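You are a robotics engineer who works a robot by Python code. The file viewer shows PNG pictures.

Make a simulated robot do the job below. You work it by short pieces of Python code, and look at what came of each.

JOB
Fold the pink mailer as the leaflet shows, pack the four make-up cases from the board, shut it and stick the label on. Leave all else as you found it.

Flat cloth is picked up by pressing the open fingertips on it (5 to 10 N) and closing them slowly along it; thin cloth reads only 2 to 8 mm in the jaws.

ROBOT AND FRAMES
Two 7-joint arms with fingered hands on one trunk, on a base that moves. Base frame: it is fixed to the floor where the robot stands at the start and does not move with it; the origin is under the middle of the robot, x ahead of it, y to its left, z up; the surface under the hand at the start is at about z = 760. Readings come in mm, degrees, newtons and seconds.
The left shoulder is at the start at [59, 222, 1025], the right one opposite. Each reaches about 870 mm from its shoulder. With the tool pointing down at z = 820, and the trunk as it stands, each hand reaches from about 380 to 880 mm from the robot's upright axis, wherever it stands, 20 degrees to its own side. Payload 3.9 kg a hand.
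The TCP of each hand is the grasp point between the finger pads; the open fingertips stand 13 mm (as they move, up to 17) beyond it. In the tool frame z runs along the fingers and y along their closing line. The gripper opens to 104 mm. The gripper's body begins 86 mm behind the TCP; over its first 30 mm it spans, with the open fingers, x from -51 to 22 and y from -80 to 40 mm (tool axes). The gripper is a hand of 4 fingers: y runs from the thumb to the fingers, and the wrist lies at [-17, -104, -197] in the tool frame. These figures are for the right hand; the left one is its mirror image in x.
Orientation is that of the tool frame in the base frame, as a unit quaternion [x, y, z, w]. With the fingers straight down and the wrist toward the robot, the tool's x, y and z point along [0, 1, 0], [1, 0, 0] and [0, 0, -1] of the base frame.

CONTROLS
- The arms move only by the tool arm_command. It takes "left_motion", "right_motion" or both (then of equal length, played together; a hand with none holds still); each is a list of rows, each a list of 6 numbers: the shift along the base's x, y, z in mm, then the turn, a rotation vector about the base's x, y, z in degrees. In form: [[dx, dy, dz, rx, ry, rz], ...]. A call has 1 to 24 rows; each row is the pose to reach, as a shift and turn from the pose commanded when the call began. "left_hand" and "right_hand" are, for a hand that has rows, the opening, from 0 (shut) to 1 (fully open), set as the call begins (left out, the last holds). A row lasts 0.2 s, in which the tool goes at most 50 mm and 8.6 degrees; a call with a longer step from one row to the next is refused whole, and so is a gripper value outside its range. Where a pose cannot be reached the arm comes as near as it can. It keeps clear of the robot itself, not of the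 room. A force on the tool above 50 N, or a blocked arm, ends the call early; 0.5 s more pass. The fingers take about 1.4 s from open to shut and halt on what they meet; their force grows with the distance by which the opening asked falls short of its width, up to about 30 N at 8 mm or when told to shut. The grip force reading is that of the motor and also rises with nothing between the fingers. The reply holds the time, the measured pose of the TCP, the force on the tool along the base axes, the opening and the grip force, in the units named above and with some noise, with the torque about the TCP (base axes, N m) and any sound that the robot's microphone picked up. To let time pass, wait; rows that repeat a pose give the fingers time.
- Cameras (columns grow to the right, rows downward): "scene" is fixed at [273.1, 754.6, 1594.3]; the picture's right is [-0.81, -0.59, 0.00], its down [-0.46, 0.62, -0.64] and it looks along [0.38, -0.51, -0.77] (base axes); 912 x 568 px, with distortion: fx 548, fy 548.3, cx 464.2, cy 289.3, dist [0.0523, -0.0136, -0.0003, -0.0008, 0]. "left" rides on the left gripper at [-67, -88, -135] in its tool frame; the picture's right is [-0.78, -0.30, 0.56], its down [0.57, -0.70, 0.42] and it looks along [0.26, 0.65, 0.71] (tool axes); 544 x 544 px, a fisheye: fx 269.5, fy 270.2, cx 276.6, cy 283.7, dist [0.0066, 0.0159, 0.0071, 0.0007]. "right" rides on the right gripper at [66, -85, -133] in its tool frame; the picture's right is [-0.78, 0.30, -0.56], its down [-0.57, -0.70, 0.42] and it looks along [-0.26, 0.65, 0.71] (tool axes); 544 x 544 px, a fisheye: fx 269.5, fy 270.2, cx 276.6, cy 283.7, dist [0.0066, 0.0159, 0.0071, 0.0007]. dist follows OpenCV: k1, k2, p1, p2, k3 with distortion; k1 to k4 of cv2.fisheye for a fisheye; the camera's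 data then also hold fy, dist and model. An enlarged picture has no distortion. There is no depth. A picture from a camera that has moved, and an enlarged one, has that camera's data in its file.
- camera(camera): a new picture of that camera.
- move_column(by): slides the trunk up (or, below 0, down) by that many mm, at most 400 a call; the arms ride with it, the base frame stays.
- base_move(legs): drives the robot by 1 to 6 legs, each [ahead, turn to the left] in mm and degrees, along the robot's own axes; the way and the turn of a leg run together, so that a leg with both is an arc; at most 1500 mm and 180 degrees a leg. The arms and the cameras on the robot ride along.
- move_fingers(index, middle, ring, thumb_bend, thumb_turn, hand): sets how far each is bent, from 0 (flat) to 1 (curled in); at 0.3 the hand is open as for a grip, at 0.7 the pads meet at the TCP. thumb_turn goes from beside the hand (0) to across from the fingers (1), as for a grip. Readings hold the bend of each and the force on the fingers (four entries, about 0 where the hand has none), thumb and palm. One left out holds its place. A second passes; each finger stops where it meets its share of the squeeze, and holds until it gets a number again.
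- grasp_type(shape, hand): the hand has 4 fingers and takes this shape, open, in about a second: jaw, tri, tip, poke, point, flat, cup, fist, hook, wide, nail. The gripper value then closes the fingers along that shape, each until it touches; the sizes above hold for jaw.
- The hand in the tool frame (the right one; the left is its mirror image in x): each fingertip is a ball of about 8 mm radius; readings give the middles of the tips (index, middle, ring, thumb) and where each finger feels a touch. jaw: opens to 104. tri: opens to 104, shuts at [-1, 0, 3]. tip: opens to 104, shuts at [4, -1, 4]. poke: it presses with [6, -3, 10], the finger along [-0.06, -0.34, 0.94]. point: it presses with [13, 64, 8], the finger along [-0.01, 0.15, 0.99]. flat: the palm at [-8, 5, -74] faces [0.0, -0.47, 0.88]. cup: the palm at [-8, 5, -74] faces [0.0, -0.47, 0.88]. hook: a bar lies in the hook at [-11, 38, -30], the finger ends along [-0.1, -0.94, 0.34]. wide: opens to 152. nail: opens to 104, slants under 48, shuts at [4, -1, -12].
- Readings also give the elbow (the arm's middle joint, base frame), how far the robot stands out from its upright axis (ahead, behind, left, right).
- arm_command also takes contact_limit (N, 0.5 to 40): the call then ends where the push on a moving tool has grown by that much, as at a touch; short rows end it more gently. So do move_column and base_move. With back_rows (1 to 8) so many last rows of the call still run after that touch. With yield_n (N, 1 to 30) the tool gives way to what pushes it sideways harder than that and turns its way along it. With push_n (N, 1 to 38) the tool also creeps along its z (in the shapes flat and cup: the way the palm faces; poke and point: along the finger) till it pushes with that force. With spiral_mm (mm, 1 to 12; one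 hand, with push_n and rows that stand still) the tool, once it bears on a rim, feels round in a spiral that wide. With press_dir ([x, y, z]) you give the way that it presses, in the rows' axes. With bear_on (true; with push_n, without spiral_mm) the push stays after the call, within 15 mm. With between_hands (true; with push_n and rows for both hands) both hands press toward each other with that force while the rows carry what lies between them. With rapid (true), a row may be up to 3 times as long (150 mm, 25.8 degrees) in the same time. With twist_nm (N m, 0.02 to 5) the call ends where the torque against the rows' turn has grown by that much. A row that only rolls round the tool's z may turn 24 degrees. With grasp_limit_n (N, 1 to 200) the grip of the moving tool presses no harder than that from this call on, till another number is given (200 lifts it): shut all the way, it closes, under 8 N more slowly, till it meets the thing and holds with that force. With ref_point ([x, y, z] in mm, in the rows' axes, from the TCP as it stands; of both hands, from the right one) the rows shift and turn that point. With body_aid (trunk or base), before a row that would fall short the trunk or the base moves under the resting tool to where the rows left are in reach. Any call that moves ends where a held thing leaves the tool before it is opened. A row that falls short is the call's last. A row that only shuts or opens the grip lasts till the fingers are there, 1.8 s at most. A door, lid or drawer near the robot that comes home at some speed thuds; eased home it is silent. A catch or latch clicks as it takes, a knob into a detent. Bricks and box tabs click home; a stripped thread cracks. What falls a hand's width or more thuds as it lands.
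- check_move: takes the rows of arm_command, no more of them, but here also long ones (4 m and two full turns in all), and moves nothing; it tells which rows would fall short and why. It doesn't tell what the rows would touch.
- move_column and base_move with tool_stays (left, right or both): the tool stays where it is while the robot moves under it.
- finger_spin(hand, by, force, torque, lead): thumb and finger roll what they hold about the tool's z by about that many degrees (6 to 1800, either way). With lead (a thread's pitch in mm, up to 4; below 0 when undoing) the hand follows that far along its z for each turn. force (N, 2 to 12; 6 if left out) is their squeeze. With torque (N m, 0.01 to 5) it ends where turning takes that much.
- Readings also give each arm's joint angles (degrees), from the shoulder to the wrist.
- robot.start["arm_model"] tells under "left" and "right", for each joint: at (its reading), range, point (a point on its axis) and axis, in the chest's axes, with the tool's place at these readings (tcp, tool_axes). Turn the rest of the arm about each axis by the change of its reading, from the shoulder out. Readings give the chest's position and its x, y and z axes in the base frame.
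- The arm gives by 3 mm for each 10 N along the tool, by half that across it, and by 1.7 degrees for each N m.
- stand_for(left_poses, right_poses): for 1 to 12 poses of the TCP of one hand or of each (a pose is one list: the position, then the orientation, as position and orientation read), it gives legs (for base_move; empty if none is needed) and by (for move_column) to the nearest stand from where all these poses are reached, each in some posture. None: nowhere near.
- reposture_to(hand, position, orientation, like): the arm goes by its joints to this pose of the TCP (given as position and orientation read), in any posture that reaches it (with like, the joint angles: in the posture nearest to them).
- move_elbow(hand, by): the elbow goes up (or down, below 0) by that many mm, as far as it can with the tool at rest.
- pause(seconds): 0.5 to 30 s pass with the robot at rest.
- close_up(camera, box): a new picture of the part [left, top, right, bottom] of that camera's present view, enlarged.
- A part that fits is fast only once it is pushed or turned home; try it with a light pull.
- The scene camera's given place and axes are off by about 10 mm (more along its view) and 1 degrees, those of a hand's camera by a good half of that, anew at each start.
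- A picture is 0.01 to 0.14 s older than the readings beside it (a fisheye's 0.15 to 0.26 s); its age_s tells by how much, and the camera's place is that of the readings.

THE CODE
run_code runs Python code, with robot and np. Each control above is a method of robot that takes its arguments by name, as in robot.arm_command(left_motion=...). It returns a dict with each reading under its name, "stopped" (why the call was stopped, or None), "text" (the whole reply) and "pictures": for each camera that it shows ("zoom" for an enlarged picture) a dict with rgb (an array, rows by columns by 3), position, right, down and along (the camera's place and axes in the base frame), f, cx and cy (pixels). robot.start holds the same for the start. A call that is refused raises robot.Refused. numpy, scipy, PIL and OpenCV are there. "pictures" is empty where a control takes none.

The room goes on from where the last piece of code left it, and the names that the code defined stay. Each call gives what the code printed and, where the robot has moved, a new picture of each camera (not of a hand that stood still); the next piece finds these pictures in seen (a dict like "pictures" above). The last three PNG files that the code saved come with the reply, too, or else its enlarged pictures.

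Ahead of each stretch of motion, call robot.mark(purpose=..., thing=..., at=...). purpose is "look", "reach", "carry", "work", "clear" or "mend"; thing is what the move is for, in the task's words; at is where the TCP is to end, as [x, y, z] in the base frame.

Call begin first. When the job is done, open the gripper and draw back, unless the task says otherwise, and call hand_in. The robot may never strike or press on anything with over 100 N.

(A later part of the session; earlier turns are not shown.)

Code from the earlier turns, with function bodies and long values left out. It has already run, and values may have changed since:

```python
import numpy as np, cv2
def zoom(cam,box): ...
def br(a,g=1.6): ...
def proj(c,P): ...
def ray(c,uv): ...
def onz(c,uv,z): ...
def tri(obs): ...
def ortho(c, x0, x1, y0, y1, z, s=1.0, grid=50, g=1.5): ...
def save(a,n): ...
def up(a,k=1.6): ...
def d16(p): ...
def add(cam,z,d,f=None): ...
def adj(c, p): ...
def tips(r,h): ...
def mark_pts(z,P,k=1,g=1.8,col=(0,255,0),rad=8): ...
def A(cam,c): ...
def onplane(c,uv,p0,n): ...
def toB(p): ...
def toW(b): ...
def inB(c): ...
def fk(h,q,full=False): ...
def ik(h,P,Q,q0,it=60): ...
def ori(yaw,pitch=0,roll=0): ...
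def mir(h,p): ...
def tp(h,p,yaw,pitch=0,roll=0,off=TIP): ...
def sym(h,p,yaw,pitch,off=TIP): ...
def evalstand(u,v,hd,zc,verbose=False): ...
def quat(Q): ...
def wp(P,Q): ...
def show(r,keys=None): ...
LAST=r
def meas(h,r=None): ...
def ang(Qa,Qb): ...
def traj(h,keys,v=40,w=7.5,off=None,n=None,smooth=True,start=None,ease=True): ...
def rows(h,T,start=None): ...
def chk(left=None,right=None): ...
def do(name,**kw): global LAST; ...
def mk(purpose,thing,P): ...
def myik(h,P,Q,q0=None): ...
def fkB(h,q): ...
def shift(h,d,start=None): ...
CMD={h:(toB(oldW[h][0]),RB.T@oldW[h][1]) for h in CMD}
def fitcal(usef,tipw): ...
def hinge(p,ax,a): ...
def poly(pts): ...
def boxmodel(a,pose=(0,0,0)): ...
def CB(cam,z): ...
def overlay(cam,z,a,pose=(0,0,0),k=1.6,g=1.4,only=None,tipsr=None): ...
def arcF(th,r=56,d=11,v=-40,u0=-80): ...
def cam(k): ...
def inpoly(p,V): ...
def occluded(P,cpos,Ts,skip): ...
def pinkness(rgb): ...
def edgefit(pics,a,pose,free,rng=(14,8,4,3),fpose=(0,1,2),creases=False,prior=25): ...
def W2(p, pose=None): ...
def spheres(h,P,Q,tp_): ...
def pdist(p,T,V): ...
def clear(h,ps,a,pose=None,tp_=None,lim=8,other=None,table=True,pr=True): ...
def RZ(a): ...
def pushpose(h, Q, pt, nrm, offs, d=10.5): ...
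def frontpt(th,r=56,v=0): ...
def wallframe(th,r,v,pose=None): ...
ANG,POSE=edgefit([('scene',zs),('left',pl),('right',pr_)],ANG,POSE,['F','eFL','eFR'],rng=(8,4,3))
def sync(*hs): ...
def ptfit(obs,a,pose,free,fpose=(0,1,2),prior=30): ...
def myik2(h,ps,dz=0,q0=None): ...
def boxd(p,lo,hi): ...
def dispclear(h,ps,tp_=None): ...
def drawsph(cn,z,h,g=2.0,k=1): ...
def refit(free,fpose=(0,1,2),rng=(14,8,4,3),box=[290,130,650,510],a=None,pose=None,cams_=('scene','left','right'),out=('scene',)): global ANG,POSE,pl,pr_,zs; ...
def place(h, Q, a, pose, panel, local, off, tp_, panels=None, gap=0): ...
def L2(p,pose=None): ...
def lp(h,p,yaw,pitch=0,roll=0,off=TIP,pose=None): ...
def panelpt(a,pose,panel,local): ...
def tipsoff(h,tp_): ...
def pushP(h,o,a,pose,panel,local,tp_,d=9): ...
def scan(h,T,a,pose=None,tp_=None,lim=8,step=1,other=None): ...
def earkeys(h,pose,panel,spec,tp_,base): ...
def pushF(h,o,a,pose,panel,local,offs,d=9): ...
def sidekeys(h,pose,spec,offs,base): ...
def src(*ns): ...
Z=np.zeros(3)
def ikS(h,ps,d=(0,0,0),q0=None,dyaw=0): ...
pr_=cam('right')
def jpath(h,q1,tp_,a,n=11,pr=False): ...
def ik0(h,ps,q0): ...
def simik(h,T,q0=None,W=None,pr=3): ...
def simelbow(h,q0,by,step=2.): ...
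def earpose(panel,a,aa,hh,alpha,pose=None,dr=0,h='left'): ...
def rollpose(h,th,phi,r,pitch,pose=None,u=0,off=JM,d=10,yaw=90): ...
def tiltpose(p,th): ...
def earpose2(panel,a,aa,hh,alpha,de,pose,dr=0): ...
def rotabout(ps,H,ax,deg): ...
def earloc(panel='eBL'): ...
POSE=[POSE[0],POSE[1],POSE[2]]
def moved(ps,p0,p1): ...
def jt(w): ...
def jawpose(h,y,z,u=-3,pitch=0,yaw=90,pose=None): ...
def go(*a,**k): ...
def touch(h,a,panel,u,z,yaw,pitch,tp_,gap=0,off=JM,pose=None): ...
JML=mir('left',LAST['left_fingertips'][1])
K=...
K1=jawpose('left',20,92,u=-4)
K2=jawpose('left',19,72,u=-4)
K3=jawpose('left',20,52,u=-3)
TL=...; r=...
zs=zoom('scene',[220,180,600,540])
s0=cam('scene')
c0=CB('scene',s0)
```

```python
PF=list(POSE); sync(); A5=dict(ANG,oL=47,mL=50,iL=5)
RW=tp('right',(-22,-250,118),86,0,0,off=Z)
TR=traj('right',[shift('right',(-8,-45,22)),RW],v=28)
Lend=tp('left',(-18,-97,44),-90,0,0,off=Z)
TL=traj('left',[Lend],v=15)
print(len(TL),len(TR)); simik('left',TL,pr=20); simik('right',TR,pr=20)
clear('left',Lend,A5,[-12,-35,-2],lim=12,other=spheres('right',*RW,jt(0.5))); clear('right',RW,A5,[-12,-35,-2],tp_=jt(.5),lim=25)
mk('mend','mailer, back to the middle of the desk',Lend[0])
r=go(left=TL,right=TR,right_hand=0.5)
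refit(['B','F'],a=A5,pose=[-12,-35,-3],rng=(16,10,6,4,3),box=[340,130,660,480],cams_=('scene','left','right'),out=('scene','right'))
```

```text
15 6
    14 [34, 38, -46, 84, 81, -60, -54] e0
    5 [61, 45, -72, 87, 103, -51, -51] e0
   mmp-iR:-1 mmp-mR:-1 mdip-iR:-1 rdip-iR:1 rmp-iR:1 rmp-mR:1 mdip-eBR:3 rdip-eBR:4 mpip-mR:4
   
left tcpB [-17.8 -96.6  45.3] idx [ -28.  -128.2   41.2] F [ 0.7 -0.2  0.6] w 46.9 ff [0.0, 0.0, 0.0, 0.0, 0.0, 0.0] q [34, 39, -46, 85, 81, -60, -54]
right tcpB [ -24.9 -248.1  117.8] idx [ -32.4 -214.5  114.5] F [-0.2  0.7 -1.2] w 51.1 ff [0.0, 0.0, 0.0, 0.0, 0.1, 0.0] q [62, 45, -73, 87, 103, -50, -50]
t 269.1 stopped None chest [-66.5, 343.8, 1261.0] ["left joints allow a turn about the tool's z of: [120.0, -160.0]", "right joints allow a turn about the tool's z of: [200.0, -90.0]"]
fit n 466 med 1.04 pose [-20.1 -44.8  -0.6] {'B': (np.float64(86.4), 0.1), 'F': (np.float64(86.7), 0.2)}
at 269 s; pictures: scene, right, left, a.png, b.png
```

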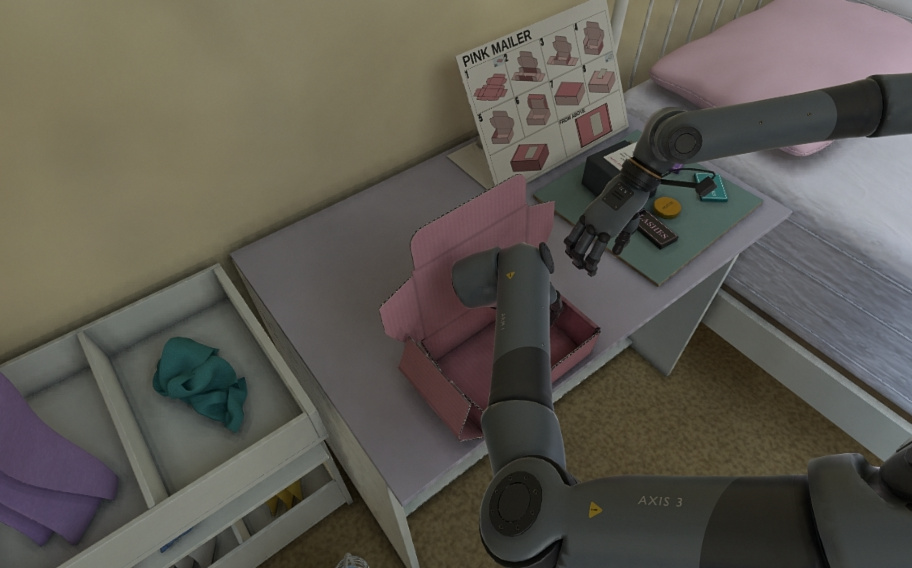

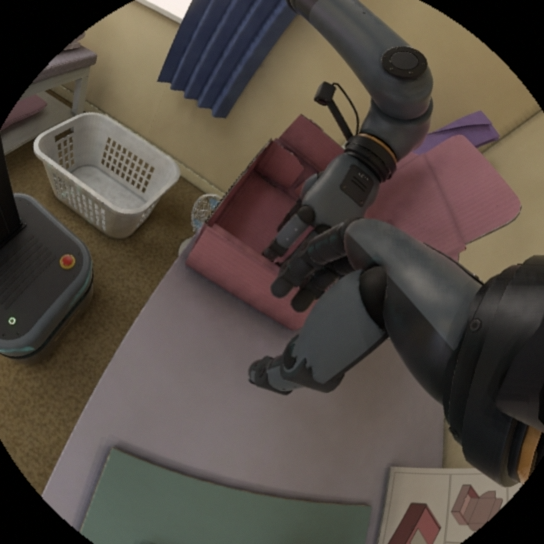

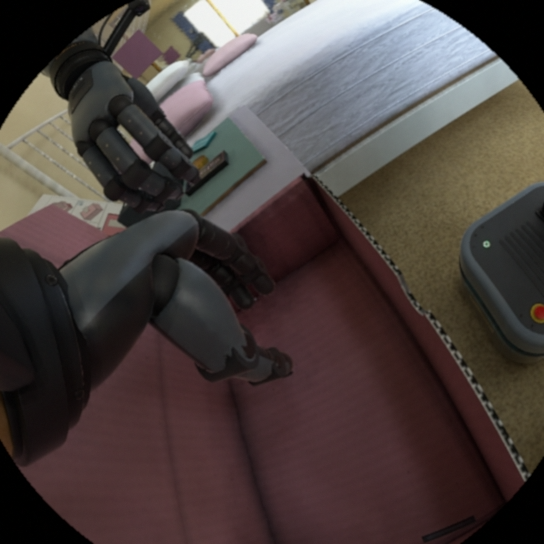

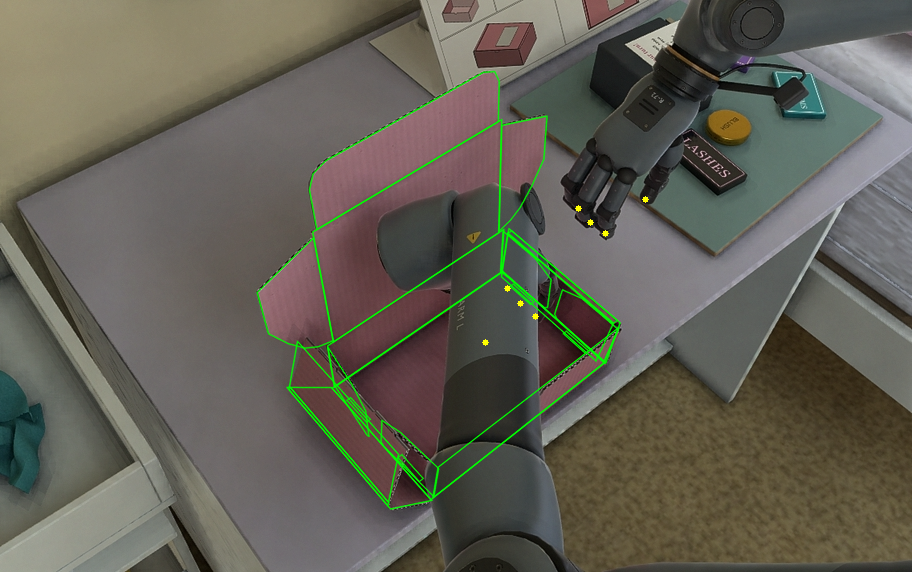

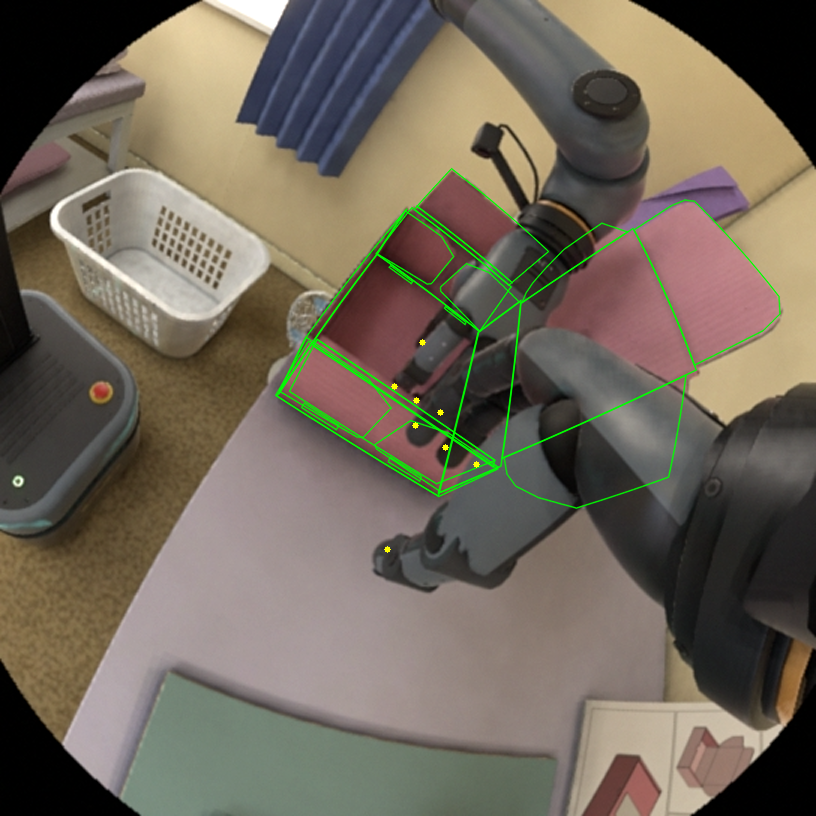

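```python
refit(['oL','mL','eFL','eBL'],a=dict(oL=47,mL=62,iL=4),rng=(10,6,4,3),box=[340,130,660,480],cams_=('scene','right'),out=('scene',))
PF=list(POSE); A5=dict(ANG); ph0=ANG['mL']+ANG['iL']; th0=ANG['oL']
JL=LAST['left_fingertips']; JML=mir('left',JL[1])
SPL=[(th0,ph0,40,-14,80,20),(th0,ph0,40,-14,80,10),(62,ph0+3,39,-11,84,10),(77,ph0+8,39,-7,87,10),(91,80,40,-3,90,10),(92,90,46,-1,90,10)]
KL=[rollpose('left',th,ph,r_,pi,u=6,yaw=yw,off=JML,d=d) for th,ph,r_,pi,yw,d in SPL]
for (th,ph,*_),ps in zip(SPL,KL): print(round(th),round(ph),L2(ps[0]),end=''); clear('left',ps,dict(A5,oL=th,mL=ph-4),lim=10)
KA=[lp('left',(0,-45,85),-89,0,0,off=JML),lp('left',(2,40,150),-86,-4,0,off=JML),lp('left',(4,140,155),-82,-10,0,off=JML),lp('left',(6,178,130),-80,-13,0,off=JML),KL[0]]
TL=traj('left',KA,v=30,w=5); scan('left',TL,A5,lim=10)
RG=jawpose('right',3,46,u=-4); TR=traj('right',[jawpose('right',-6,110,u=-4),jawpose('right',2,85,u=-4),RG],v=18); TR=[CMD['right']]*3+TR
print(len(TL),len(TR)); scan('right',TR,A5,lim=8,other=lambda i:spheres('left',*TL[min(i,len(TL)-1)],JL))
simik('left',TL+traj('left',KL,start=KL[0],v=12),pr=6); o=simik('right',TR,pr=20)
```

```text
fit n 363 med 0.69 pose [-19.8 -44.6  -0.6] {'oL': (np.float64(50.5), 0.3), 'mL': (np.float64(53.8), 0.5), 'eFL': (np.float64(80.0), 0.7), 'eBL': (np.float64(67.9), 4.4)}
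50 58 [-10.6 204.9  98.3]   itip-iL:6 mdip-iL:7 idp-iL:8 mtip-iL:10
50 58 [-10.6 195.4  95.1]   itip-iL:-4 mdip-iL:-3 idp-iL:-2 mtip-iL:-0 mmp-iL:3 rdip-iL:3 rtip-iL:4 imp-iL:7 rmp-iL:9
62 61 [ -8.6 174.6 102.1]   itip-iL:-3 mtip-iL:-0 mdp-iL:1 idp-iL:2 rtip-iL:4 rdp-iL:6
77 66 [ -7.  145.  104.4]   itip-iL:-1 mtip-iL:-0 rtip-iL:4 mdp-iL:5 idp-iL:7 rdp-iL:9
91 80 [ -5.4 114.7  93. ]   mtip-iL:0 itip-iL:0 rtip-iL:5 mdp-iL:9
92 90 [ -5.4 104.9  86.3]   mtip-iL:0 itip-iL:0 rtip-iL:5 th10-oL:9 th10-mL:10
7 th10-iL:7
12 itip-iL:6 mdip-iL:7 idp-iL:8 mtip-iL:10
13 12
    5 [25, 59, -29, 101, 96, -67, -56] e0
    11 [15, 61, -16, 80, 113, -73, -82] e0
    17 [20, 58, -23, 85, 105, -72, -76] e0
    22 [25, 55, -32, 89, 95, -70, -69] e0
    11 [60, 27, -77, 71, 100, -47, -54] e0
at 269 s; pictures: a.png
```

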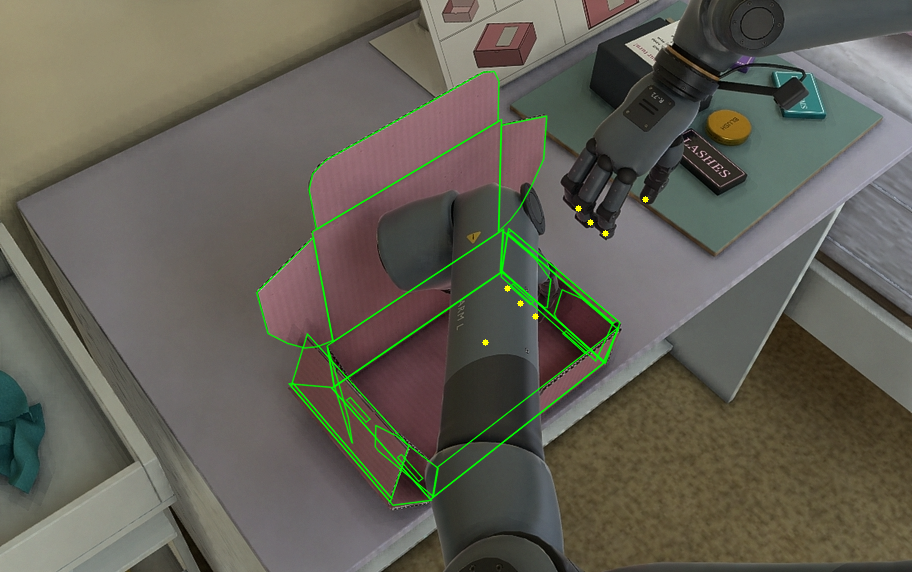

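```python
KA=[lp('left',(0,-50,92),-89,0,0,off=JML),lp('left',(2,35,162),-86,-4,0,off=JML),lp('left',(4,140,160),-82,-10,0,off=JML),lp('left',(6,180,132),-80,-13,0,off=JML),KL[0]]
TL=traj('left',KA,v=30,w=5); scan('left',TL,A5,lim=8)
mk('mend','right wall of the mailer (to hold it) and left inner wall',RG[0])
r=go(left=TL,right=TR,quiet=True)
r=go(right=[CMD['right']],right_hand=0,grasp_limit_n=20); print([L2(p) for p in toB(tips(r,'right'))])
refit(['oL','mL','F','B'],a=dict(eBL=81),rng=(8,5,4,3),box=[340,130,660,480],cams_=('scene','left','right'),out=('scene',))
```

```text
12 itip-iL:6 mdip-iL:7
left tcpB [-29.1 161.9 100. ] idx [-34.1 129.  103.6] F [0.5 0.2 1.1] w 46.9 ff [0.0, 0.0, 0.0, 0.1, 0.0, 0.1] q [16, 60, -17, 78, 113, -73, -84]
right tcpB [ -25.2 -164.5   45.2] idx [ -31.6 -156.4   41.6] F [-0.7 -0.8  0. ] w 2.6 ff [10.8, 5.3, 3.7, 0.0, 19.6, 0.0] q [60, 27, -76, 71, 99, -47, -54]
t 274.6 stopped None chest [-66.4, 343.9, 1260.7] ["right joints allow a turn about the tool's z of: [20.0, -30.0]"]
[array([ -10.7, -111.9,   41.6]), array([   6.8, -112. ,   41.2]), array([  26.2, -113.7,   43.5]), array([  -5.4, -132. ,   42.4])]
fit n 655 med 0.53 pose [-11.5 -48.1  -4.7] {'oL': (np.float64(49.7), 0.2), 'mL': (np.float64(53.3), 0.4), 'F': (np.float64(87.8), 0.2), 'B': (np.float64(86.0), 0.1)}
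at 275 s; pictures: scene, right, left, a.png
```

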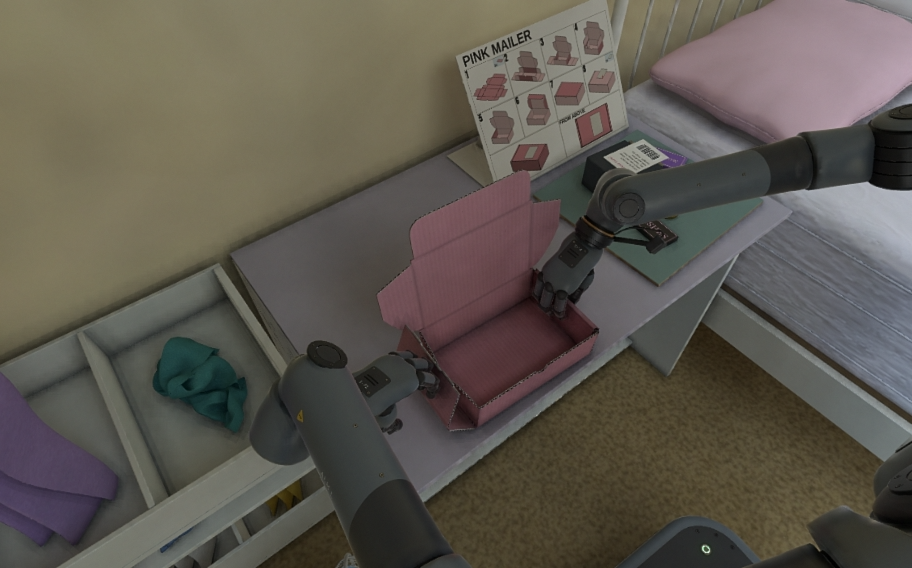

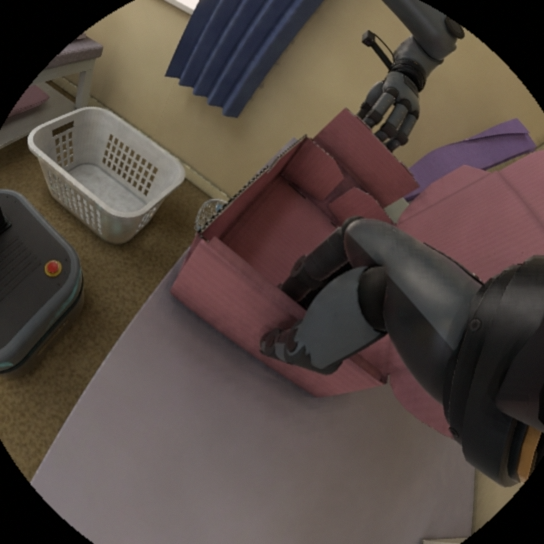

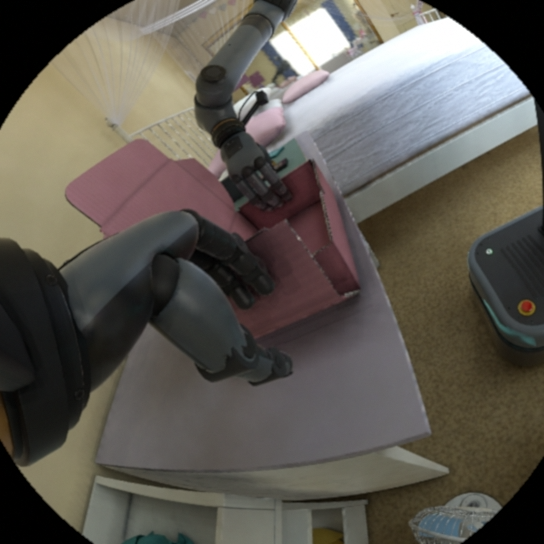

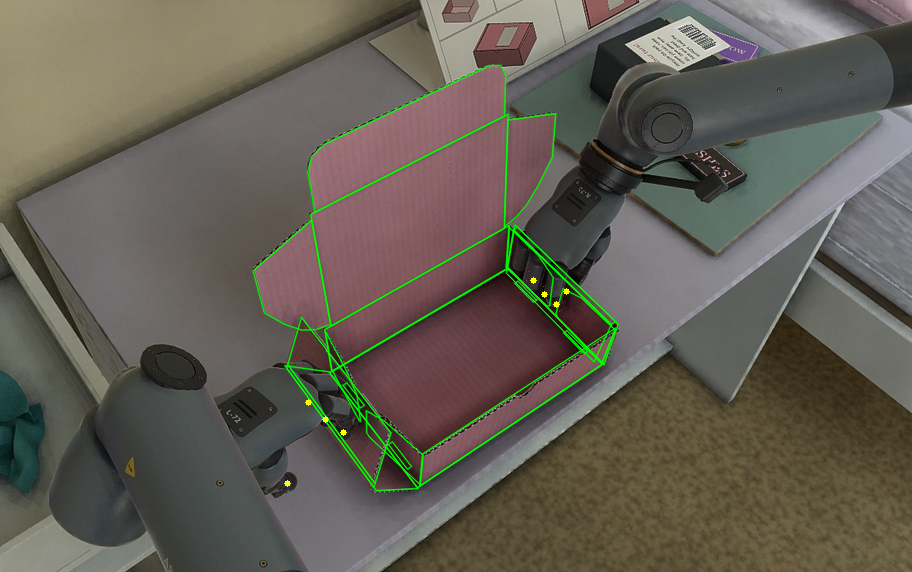

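```python
PF=list(POSE); A5=dict(ANG); ph0=ANG['mL']+ANG['iL']; th0=ANG['oL']
SPL=[(th0,ph0,40,-14,81,11),(62,ph0+4,39,-11,85,10),(77,ph0+10,39,-7,88,10),(91,78,41,-3,90,10),(92,88,46,-1,90,10)]
KL=[rollpose('left',th,ph,r_,pi,u=2,yaw=yw,off=JML,d=d) for th,ph,r_,pi,yw,d in SPL]
TL=traj('left',KL,v=9,w=3); print(len(TL))
mk('work','left inner wall of the mailer',jawpose('left',4.5,33,u=-3)[0])
r=go(left=TL); print([L2(p) for p in toB(tips(r,'left'))])
refit(['oL','mL','F','B'],a=dict(oL=90,mL=80,iL=8,eFL=90,eBL=90),rng=(12,6,4,3),box=[340,130,660,480],cams_=('scene','left','right'),out=('scene','right'))
```

```text
15
left tcpB [-12.4  57.9  89. ] idx [-25.2  26.8  86. ] F [-0.4  0.4  0.6] w 47.5 ff [0.4, 0.2, 0.0, 0.0, 0.0, 0.0] q [29, 53, -32, 84, 96, -74, -73]
right tcpB [ -25.1 -164.6   45.3] idx [ -31.6 -156.5   41.7] F [-0.5  0.1  0.2] w 1.5 ff [10.8, 5.2, 3.5, 0.0, 20.0, 0.1] q [60, 26, -76, 71, 99, -47, -54]
t 278.0 stopped None chest [-68.5, 342.8, 1261.1] ["left joints allow a turn about the tool's z of: [120.0, -270.0]"]
[array([-19.8,  73.5,  86. ]), array([ 1.9, 74.8, 85.1]), array([23.1, 73.3, 90. ]), array([-10.5, 138.3,  85. ])]
fit n 531 med 0.9 pose [-10.9 -49.1  -5.4] {'oL': (np.float64(90.4), 0.3), 'mL': (np.float64(80.4), 0.4), 'F': (np.float64(87.9), 0.2), 'B': (np.float64(85.8), 0.1)}
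at 278 s; pictures: scene, left, a.png, b.png
```

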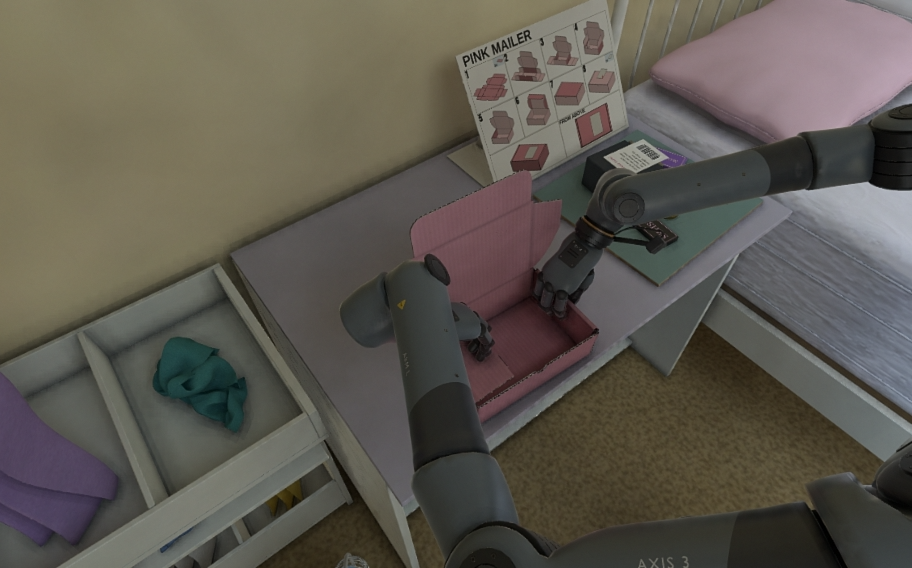

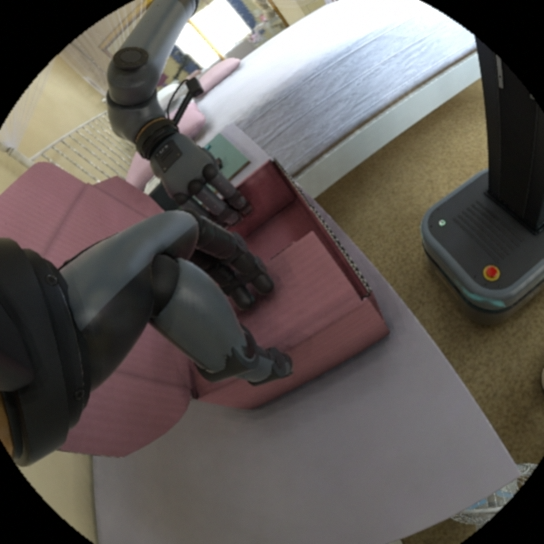

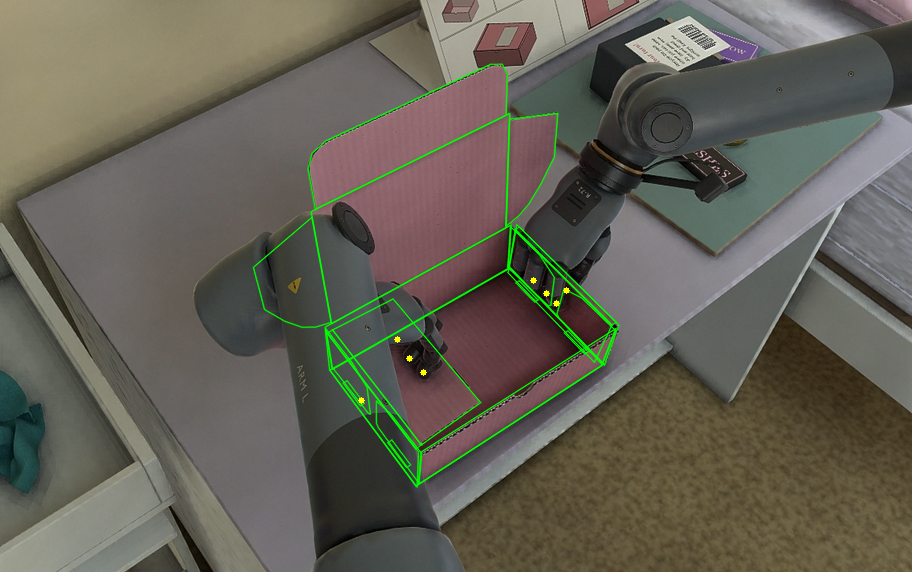

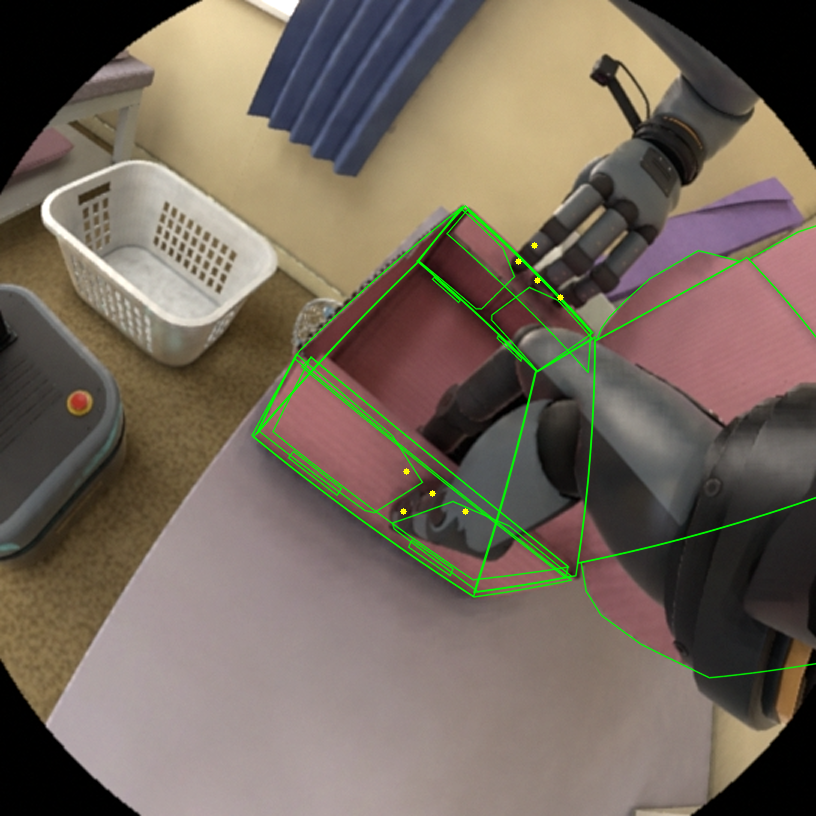

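```python
PF=list(POSE); print(L2(CMD['left'][0]))
TL=traj('left',[jawpose('left',19,72,u=-6),jawpose('left',20,52,u=-4),jawpose('left',20,42,u=-3)],v=8)
r=go(left=TL); print([L2(p) for p in toB(tips(r,'left'))])
if not r['stopped'] and max(r['left_finger forces'])<6:
    T=traj('left',[jawpose('left',12,36,u=-3),jawpose('left',5,33,u=-3,pitch=-2)],n=6,ease=False)
    T+=traj('left',[jawpose('left',4.5,33,u=-3,pitch=-7)],start=T[-1],n=4,ease=False)
    r=go(left=T+[T[-1]]*3,left_hand=0,grasp_limit_n=200); print([L2(p) for p in toB(tips(r,'left'))],r.get('left_touch'))
refit(['oL','iL','F','B'],a=dict(oL=88,mL=88,iL=88),rng=(8,5,4,3),box=[340,130,660,480],cams_=('scene','left','right'),out=('scene',))
c=CB('right',pr_); uv=proj(c,W2([-20,117,10]))[0]; z3=zoom('right',[int(uv[0]-50),int(uv[1]-50),int(uv[0]+50),int(uv[1]+50)]); save(br(z3['rgb'],2.6),'b.png')
```

```text
[-11.3 106.   87.9]
left tcpB [-6.1 54.2 44.4] idx [-18.8  24.5  40.5] F [-1.4 -1.1  2.3] w 47.3 ff [0.3, 1.8, 0.0, 0.1, 0.0, 0.0] q [31, 47, -35, 75, 93, -72, -79]
right tcpB [ -25.4 -164.5   45.2] idx [ -31.9 -156.4   41.6] F [-0.   0.1 -0.2] w 1.6 ff [10.9, 5.1, 4.5, 0.1, 19.9, 0.0] q [60, 26, -76, 71, 99, -47, -54]
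t 279.9 stopped None chest [-68.6, 342.9, 1261.1] ["left joints allow a turn about the tool's z of: [110.0, -260.0]"]
[array([-14.7,  72.5,  40.5]), array([ 6.1, 71.5, 40.7]), array([27.9, 71.2, 45. ]), array([ -6. , 136.1,  40.8])]
left tcpB [-3.1 69.7 33.4] idx [-12.7  51.6  31.5] F [-0.3  1.5 -0.2] w 23.8 ff [5.9, 3.0, 0.3, 0.0, 10.6, 0.0] q [31, 45, -31, 65, 99, -75, -89]
right tcpB [ -25.1 -164.8   45.2] idx [ -31.6 -156.7   41.6] F [-1.  -1.1  0.3] w 1.6 ff [10.9, 4.7, 4.1, 0.1, 20.2, 0.0] q [60, 27, -76, 71, 99, -47, -54]
t 283.0 stopped None chest [-68.2, 342.9, 1261.1] ["left joints allow a turn about the tool's z of: [100.0, -260.0]"]
[array([-11.2, 100.1,  31.5]), array([ 7.5, 99. , 33. ]), array([28.3, 98.5, 34.8]), array([ -4. , 132.9,  31. ])] [[-8.2, 12.4, 4.7], [10.7, 14.6, 4.0], None, [-0.2, -9.1, 2.0]]
fit n 496 med 0.83 pose [ -9.  -49.7  -6.2] {'oL': (np.float64(89.5), 0.5), 'iL': (np.float64(76.9), 1.2), 'F': (np.float64(86.9), 0.2), 'B': (np.float64(87.3), 0.1)}
at 283 s; pictures: scene, left, a.png, b.png
```

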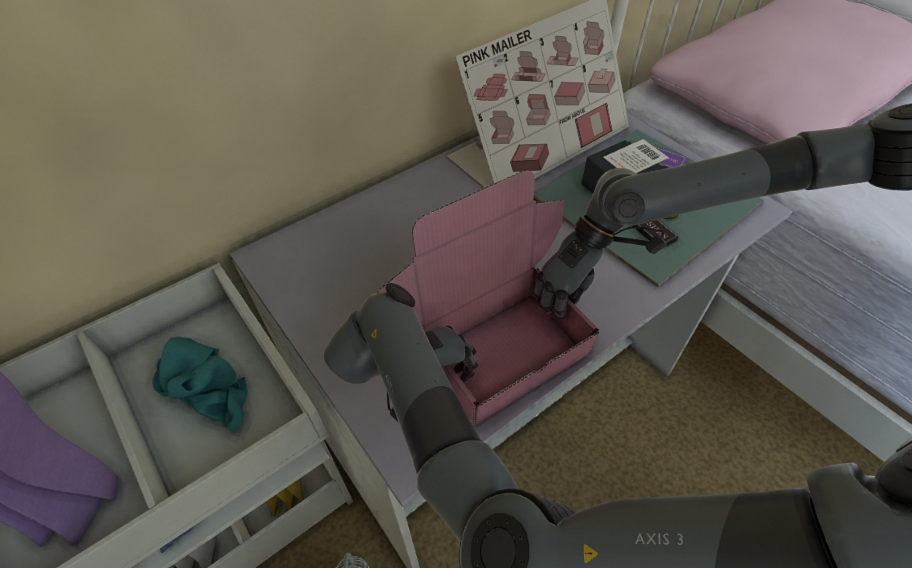

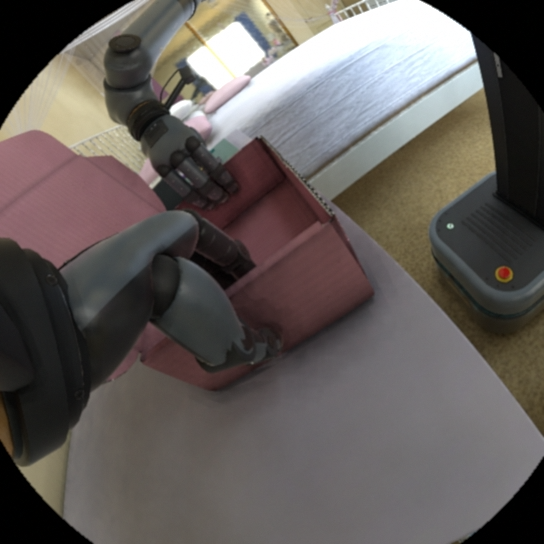

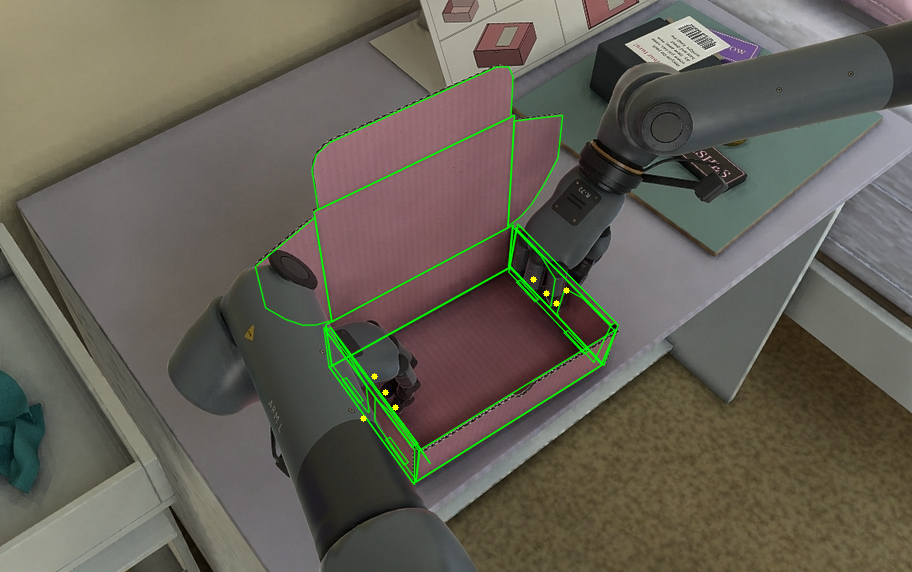

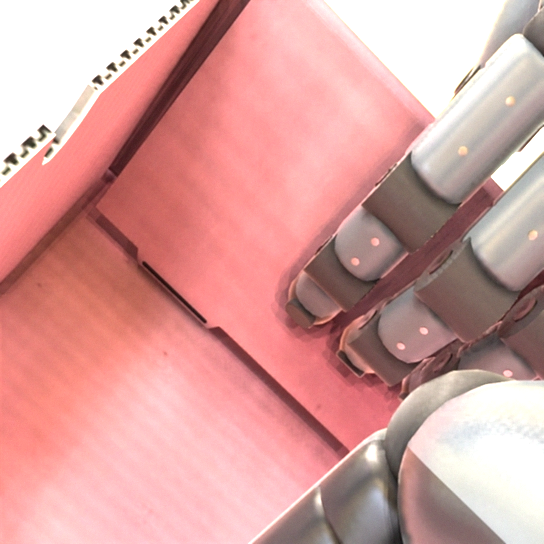

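```python
PF=list(POSE)
T=traj('left',[jawpose('left',4,33,u=-5,pitch=-11)],n=4,ease=False)
r=go(left=T+[T[-1]]*4,left_hand=0,grasp_limit_n=200); print([L2(p) for p in toB(tips(r,'left'))],r.get('left_touch'))
z3=zoom('right',[int(uv[0]-50),int(uv[1]-50),int(uv[0]+50),int(uv[1]+50)]); save(br(z3['rgb'],2.2),'b.png')
```

```text
left tcpB [-2.1 71.5 32.8] idx [-11.4  60.9  32.5] F [ 0.9  5.1 -0.1] w 11.0 ff [12.6, 5.7, 1.4, 0.1, 25.1, 0.0] q [32, 43, -30, 59, 102, -78, -94]
right tcpB [ -25.2 -164.6   45.6] idx [ -31.7 -156.6   42. ] F [-0.6 -5.1  0.3] w 1.5 ff [9.9, 3.6, 3.6, 0.1, 22.3, 0.0] q [60, 27, -76, 71, 99, -47, -54]
t 284.8 stopped None chest [-68.3, 343.0, 1261.1] ["left joints allow a turn about the tool's z of: [40.0, -260.0]"]
[array([-14.3, 109.7,  32.5]), array([  4.3, 109.3,  31.6]), array([ 24.7, 107.7,  36.1]), array([ -5.6, 128.6,  30. ])] [[-8.5, 6.8, 1.9], [11.0, 7.2, 1.1], [30.7, 7.8, -2.2], [-0.1, -3.4, 2.1]]
at 285 s; pictures: scene, left, b.png
```

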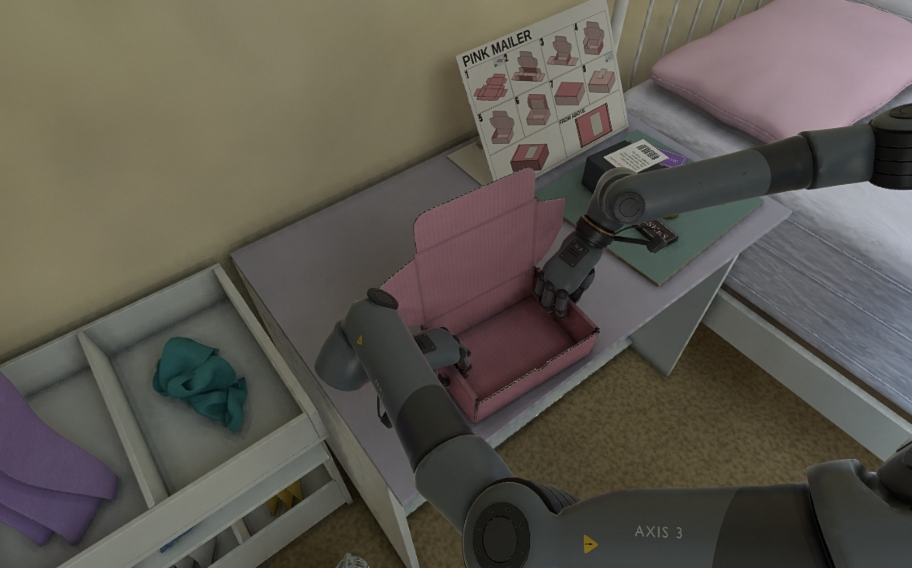

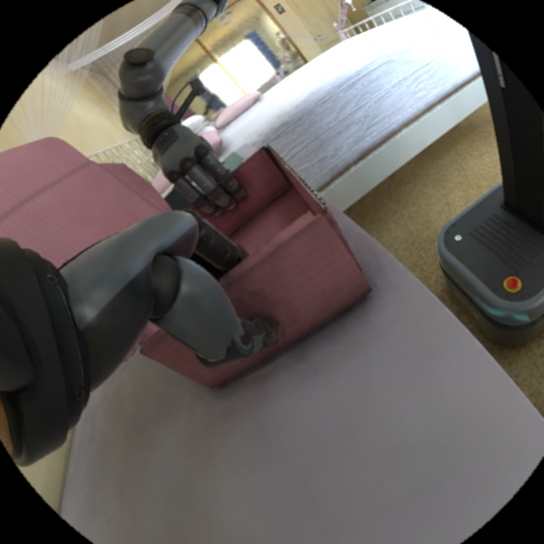

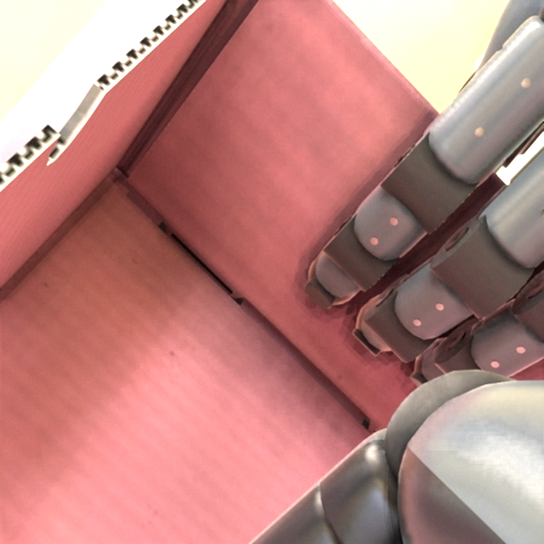

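```python
T=traj('left',[jawpose('left',2.5,31.5,u=-5,pitch=3)],n=4,ease=False)
r=go(left=T+[T[-1]]); print([L2(p) for p in toB(tips(r,'left'))],r.get('left_touch'))
tl=toB(tips(r,'left')); smid=(L2(tl[0])[1]+L2(tl[3])[1])/2; print('sandwich middle',smid)
r=go(left=[CMD['left']]*2,left_hand=0.24); print([L2(p) for p in toB(tips(r,'left'))])
z3=zoom('right',[int(uv[0]-50),int(uv[1]-50),int(uv[0]+50),int(uv[1]+50)]); save(br(z3['rgb'],2.2),'b.png')
refit(['oL','F','B'],a=dict(oL=88,mL=88,iL=90),rng=(8,5,4,3),box=[340,130,660,480],cams_=('scene','left','right'),out=('left',))
```

```text
left tcpB [-0.9 70.8 32. ] idx [-10.2  60.7  29. ] F [ 0.8  4.5 -0.4] w 10.2 ff [13.3, 5.7, 0.6, 0.1, 22.8, 0.1] q [32, 46, -36, 72, 91, -73, -81]
right tcpB [ -25.8 -164.9   44.4] idx [ -32.3 -156.8   40.8] F [-0.9 -4.3  0.4] w 1.5 ff [10.4, 3.7, 3.9, 0.1, 21.6, 0.0] q [60, 27, -76, 71, 99, -47, -54]
t 286.1 stopped None chest [-68.3, 342.9, 1261.1] ["left joints allow a turn about the tool's z of: [110.0, -250.0]"]
[array([-13.1, 109.6,  29. ]), array([  6.1, 109.5,  29.3]), array([ 26.1, 108.4,  32.2]), array([ -4.7, 130.3,  30.7])] [[-7.9, 5.7, 2.3], [11.5, 6.0, 1.7], [31.1, 5.5, -0.7], [1.1, -4.5, 0.4]]
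sandwich middle 119.9451832372615
left tcpB [-1.3 72.2 32.2] idx [-11.9  54.   27.3] F [ 0.1 -0.1 -0.4] w 24.7 ff [0.0, 0.1, 0.0, 0.0, 0.0, 0.1] q [31, 46, -36, 72, 91, -73, -81]
right tcpB [ -26.1 -164.5   46.6] idx [ -32.6 -156.4   43. ] F [-0.7  0.  -0.2] w 1.4 ff [11.7, 4.1, 4.3, 0.0, 19.9, 0.1] q [60, 26, -76, 71, 99, -47, -54]
t 287.5 stopped None chest [-68.3, 342.9, 1261.1] ["left joints allow a turn about the tool's z of: [110.0, -250.0]"]
[array([-14. , 102.8,  27.3]), array([  5.6, 102.1,  26.9]), array([ 25.3, 102. ,  31.3]), array([ -6. , 143.5,  30.2])]
fit n 488 med 0.94 pose [ -8.5 -48.4  -6.3] {'oL': (np.float64(85.7), 0.7), 'F': (np.float64(88.0), 0.2), 'B': (np.float64(86.2), 0.1)}
at 288 s; pictures: scene, left, b.png, a.png
```

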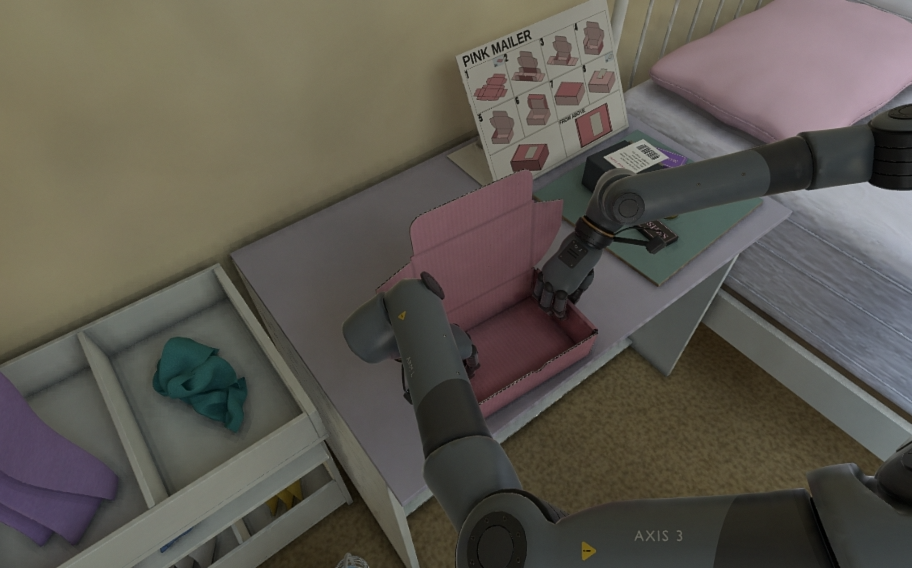

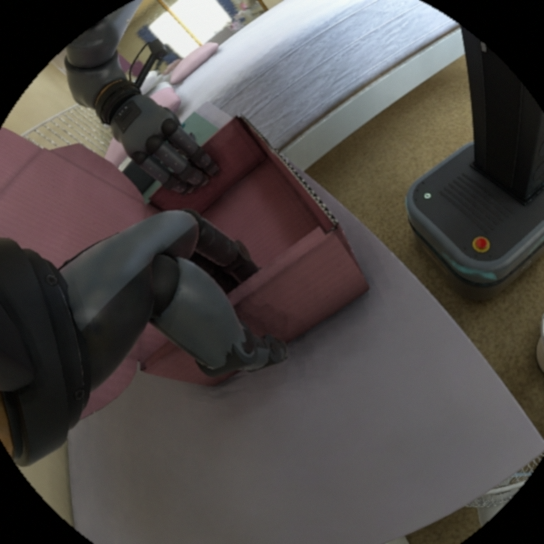

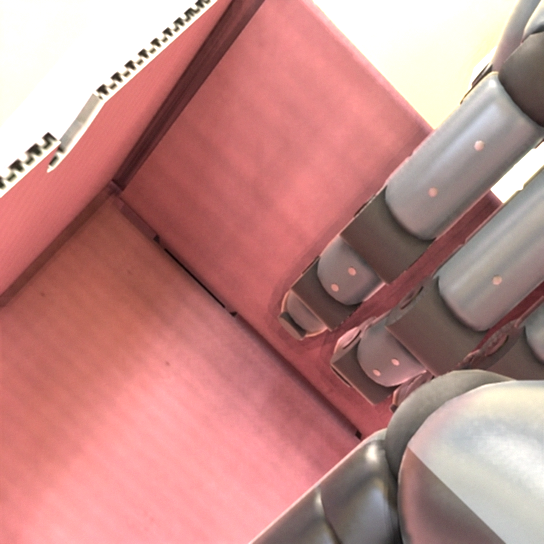

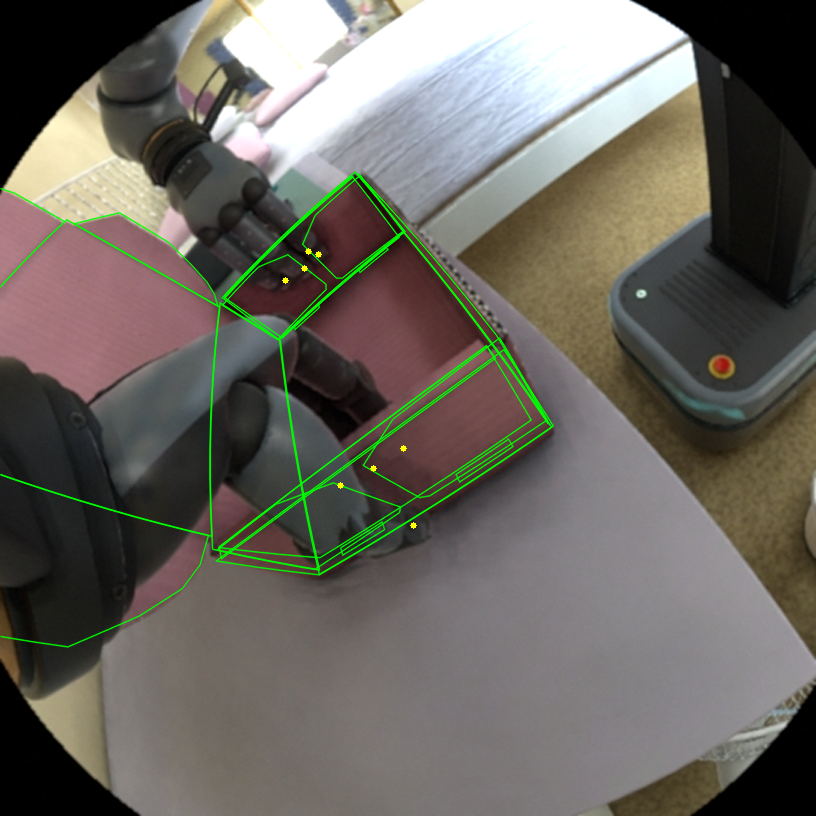

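```python
PF=list(POSE); LJ=np.array([mir('left',x) for x in LAST['left_fingertips']])
top=lp('left',(0,119.5,88),-90,2,0,off=(LJ[0]+LJ[1])/2)
K=[shift('left',(0,0,35)),(top[0]+RZ(PF[2])@[0,-14,3],top[1]),top]
TL=traj('left',K,v=14,w=4); scan('left',TL,dict(ANG,oL=88,mL=90,iL=90),lim=2)
mk('work','top of the left side wall',top[0])
r=go(left=TL,quiet=True)
r=go(left=[CMD['left']]*5,push_n=12,press_dir=[0,0,-1]); print([L2(p) for p in toB(tips(r,'left'))],r.get('left_touch'))
```

```text
left tcpB [ 3.5 88.5 87.8] idx [-6.7 71.6 83. ] F [-2.2 -0.4 14.5] w 24.0 ff [14.2, 0.0, 0.0, 0.0, 0.0, 0.0] q [33, 51, -33, 76, 95, -78, -79]
right tcpB [ -26.7 -164.2   47. ] idx [ -32.9 -154.7   43.6] F [2. 1. 0.] w 1.8 ff [12.7, 4.0, 3.9, 0.1, 19.8, 0.0] q [60, 26, -76, 71, 99, -47, -54]
t 290.9 stopped None chest [-68.7, 342.3, 1260.9] ["left joints allow a turn about the tool's z of: [110.0, -270.0]", 'heard: click, click']
SOUND ['heard: click, click']
[array([-11.5, 119.5,  83. ]), array([  8. , 117.5,  82.9]), array([ 27.7, 117.6,  87.1]), array([ -3.4, 158.2,  85.3])] [[-10.6, 19.1, 12.0], None, None, None]
at 291 s; pictures: scene, left
```

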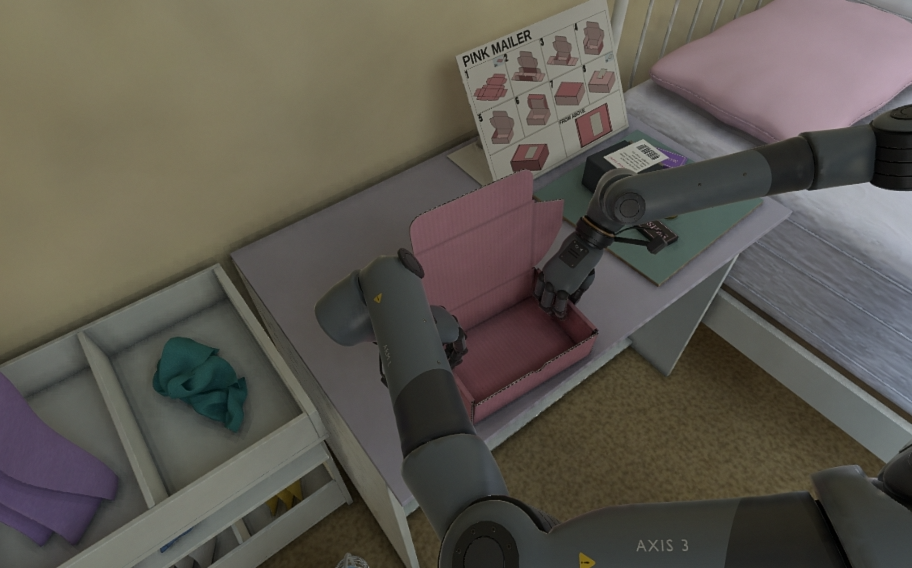

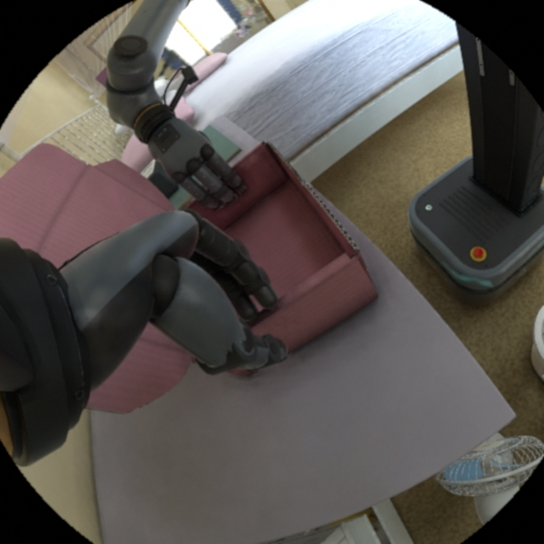

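```python
z1=zoom('scene',[455,0,645,190]); save(br(z1['rgb'],1.5),'c.png')
refit(['oL','oR','F','B','lid'],a=dict(oL=88,mL=90,iL=90),rng=(8,5,4,3),box=[340,130,660,480],cams_=('scene','left','right'),out=('scene',))
```

```text
fit n 493 med 0.77 pose [-10.7 -48.3  -6.8] {'oL': (np.float64(89.0), 0.6), 'oR': (np.float64(87.3), 0.5), 'F': (np.float64(89.2), 0.2), 'B': (np.float64(83.8), 0.3), 'lid': (np.float64(0.9), 0.4)}
at 291 s; pictures: c.png, a.png
```

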